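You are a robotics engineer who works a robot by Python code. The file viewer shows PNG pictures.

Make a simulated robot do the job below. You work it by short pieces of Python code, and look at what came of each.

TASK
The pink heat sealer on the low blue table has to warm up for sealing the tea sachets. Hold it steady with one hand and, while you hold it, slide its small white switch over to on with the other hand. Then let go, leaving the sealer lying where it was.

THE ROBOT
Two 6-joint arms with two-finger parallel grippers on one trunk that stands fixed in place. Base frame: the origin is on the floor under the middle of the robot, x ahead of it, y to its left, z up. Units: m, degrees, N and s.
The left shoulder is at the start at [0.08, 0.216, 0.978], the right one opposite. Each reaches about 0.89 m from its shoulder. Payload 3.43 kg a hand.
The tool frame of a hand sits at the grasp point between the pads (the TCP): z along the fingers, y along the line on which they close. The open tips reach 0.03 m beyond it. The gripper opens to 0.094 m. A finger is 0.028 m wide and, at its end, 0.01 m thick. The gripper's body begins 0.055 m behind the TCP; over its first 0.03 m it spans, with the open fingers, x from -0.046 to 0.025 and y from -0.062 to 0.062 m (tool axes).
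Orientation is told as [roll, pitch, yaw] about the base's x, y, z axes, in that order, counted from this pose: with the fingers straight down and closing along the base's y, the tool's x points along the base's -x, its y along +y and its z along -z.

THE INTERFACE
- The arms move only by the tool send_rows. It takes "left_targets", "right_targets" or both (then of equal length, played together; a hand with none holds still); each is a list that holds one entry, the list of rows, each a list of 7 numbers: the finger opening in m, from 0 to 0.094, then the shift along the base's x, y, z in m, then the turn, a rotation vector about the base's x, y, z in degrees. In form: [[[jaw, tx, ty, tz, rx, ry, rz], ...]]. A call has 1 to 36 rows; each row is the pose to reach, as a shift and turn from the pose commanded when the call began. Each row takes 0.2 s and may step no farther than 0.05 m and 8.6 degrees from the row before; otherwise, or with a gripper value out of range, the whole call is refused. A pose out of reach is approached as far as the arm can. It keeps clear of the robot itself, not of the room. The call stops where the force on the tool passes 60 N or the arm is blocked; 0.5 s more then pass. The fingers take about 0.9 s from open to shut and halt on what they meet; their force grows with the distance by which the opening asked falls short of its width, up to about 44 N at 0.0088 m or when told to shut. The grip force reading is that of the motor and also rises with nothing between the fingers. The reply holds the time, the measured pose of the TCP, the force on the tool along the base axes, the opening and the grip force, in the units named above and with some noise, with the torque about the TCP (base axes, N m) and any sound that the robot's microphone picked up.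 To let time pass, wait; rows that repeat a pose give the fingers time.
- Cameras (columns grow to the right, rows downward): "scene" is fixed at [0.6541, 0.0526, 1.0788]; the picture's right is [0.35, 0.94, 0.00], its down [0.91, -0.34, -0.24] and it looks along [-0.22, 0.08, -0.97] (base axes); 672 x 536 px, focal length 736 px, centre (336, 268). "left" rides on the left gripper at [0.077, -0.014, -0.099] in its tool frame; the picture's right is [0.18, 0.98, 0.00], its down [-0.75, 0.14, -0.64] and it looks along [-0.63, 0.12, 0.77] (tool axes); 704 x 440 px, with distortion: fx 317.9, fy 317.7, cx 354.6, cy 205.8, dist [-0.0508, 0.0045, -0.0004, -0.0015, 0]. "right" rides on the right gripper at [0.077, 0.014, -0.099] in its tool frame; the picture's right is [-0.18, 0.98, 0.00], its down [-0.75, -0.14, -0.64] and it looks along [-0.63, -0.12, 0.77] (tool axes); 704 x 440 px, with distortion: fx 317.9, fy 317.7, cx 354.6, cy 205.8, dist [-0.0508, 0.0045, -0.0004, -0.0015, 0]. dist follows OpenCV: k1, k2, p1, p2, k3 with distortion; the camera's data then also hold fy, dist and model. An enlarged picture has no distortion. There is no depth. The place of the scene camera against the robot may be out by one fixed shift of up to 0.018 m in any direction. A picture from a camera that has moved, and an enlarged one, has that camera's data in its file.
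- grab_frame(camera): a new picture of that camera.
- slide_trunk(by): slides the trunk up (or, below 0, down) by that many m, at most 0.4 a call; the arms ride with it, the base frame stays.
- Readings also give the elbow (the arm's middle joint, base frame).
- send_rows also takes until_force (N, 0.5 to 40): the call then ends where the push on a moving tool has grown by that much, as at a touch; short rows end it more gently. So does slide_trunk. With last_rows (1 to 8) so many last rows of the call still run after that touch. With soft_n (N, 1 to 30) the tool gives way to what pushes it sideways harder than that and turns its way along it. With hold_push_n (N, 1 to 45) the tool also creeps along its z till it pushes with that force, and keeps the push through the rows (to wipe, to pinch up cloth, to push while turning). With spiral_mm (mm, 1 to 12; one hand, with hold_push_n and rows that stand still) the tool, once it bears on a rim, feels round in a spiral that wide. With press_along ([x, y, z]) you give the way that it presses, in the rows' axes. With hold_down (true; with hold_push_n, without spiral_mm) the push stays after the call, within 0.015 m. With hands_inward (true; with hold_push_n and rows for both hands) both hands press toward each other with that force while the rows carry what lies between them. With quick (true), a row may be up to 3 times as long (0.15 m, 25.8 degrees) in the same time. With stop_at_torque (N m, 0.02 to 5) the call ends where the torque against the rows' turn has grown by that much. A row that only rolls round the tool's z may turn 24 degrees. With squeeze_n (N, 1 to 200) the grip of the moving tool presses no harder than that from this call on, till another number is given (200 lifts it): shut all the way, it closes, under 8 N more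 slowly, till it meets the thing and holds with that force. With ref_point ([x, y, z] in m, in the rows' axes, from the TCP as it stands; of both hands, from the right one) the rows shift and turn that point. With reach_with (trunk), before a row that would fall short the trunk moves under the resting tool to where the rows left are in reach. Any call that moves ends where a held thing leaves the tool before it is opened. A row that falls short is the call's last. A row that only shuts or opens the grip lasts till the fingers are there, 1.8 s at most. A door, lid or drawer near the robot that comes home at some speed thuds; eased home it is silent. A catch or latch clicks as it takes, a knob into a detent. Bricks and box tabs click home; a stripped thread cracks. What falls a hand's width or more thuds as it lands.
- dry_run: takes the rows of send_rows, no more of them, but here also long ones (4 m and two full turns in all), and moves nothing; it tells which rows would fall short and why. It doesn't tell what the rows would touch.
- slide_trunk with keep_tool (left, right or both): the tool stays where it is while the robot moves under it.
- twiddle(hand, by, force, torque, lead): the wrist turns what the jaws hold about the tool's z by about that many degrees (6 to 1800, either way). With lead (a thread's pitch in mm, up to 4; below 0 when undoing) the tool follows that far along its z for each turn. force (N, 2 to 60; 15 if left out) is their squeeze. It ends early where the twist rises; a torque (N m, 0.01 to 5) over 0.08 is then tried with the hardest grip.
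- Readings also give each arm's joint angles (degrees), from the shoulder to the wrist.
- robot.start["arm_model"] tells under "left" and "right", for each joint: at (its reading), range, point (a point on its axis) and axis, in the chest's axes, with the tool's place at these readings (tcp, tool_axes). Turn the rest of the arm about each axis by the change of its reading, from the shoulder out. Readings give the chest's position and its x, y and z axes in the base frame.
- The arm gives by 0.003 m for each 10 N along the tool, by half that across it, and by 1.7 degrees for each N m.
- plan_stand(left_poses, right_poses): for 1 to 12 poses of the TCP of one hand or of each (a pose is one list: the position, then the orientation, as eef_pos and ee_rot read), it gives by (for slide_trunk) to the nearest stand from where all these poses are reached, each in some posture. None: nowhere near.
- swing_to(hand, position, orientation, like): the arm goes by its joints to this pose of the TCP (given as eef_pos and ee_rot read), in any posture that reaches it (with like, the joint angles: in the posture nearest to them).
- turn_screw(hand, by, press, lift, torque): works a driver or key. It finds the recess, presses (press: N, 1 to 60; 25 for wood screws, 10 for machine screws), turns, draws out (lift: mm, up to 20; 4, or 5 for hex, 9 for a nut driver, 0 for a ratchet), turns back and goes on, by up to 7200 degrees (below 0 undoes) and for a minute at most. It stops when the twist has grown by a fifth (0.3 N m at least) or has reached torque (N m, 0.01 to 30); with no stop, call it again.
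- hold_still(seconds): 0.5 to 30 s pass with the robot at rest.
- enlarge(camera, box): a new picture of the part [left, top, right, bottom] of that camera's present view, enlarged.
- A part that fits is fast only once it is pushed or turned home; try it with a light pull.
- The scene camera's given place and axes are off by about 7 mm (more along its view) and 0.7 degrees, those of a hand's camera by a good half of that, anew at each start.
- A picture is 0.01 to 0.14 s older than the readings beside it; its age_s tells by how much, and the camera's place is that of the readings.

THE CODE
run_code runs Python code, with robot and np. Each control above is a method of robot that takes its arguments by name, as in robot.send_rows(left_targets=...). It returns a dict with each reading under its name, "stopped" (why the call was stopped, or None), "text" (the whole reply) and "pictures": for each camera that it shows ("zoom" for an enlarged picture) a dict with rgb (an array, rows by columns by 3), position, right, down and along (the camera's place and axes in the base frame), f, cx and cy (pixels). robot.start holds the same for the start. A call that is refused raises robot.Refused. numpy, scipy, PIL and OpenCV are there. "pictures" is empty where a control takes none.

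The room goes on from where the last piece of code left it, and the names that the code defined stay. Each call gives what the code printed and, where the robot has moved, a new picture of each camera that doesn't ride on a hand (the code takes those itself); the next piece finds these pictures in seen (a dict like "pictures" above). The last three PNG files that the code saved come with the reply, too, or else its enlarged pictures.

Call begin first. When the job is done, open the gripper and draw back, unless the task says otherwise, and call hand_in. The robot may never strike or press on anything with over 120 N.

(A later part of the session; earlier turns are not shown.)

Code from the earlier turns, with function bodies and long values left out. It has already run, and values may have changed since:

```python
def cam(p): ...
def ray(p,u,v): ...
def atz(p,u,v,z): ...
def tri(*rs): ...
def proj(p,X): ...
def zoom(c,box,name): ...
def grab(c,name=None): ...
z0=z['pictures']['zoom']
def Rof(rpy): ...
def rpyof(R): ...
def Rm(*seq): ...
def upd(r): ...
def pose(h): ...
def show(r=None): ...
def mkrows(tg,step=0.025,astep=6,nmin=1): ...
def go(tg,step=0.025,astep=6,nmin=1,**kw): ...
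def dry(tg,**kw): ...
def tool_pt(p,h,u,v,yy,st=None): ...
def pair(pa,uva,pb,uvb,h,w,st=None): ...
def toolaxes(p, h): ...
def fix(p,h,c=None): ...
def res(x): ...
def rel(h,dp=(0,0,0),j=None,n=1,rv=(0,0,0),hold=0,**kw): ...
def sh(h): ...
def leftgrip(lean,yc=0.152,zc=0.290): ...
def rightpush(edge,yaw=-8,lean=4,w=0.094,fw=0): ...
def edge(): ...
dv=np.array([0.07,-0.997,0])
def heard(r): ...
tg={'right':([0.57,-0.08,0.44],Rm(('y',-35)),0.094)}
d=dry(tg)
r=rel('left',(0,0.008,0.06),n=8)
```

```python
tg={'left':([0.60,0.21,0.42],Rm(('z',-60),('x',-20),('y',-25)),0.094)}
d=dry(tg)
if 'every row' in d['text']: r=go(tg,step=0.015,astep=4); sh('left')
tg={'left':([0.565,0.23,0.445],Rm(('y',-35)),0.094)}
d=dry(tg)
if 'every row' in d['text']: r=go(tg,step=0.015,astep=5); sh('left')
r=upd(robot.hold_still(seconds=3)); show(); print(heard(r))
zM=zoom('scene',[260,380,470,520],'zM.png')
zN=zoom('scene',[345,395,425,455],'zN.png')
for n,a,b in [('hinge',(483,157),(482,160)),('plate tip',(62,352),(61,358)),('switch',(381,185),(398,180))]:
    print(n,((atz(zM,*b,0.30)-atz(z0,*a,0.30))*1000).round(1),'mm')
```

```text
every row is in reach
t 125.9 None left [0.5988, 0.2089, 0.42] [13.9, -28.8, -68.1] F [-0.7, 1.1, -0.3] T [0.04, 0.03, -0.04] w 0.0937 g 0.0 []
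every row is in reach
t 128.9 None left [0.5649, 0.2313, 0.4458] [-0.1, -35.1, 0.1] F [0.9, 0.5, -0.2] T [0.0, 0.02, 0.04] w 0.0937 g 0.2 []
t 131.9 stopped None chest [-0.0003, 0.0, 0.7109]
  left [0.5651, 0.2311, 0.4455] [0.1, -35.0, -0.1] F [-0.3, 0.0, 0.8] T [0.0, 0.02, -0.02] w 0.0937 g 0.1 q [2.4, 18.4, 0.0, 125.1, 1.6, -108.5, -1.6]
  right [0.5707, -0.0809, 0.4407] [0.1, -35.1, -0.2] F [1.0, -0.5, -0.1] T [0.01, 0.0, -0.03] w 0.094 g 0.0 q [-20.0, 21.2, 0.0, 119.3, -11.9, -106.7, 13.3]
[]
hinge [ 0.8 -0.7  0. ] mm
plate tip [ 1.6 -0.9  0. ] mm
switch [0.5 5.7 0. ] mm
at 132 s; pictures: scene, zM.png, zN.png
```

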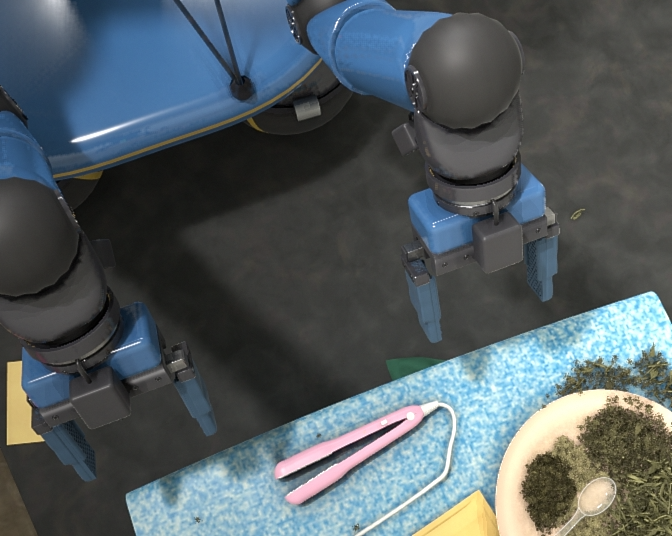

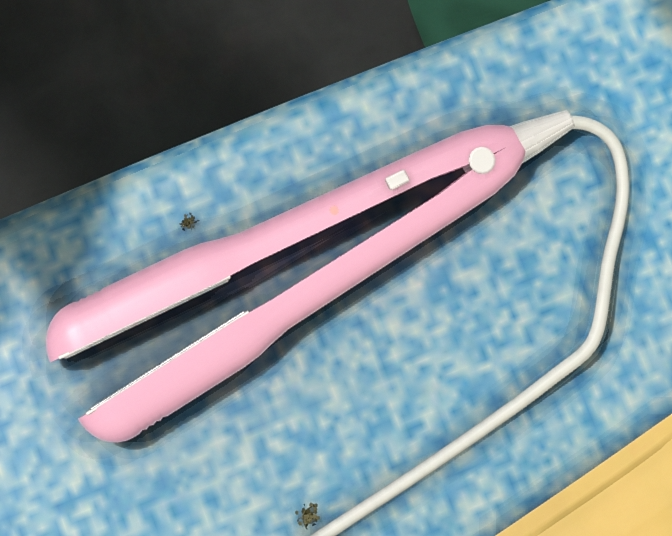

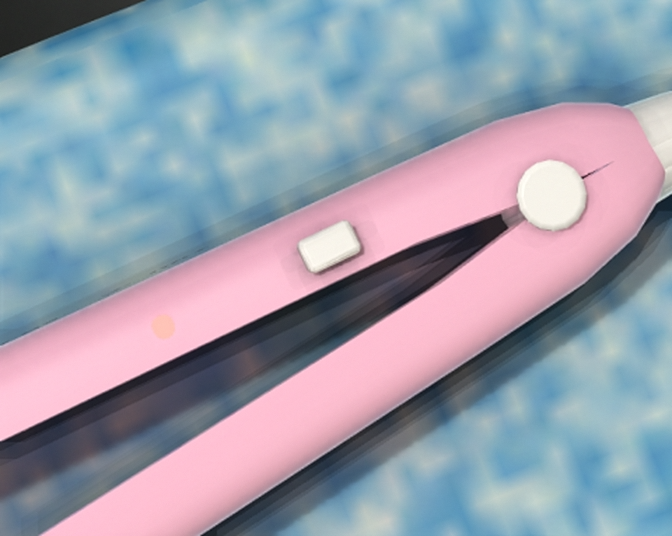

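Request:
hand_in()

```text
Handed in.
```

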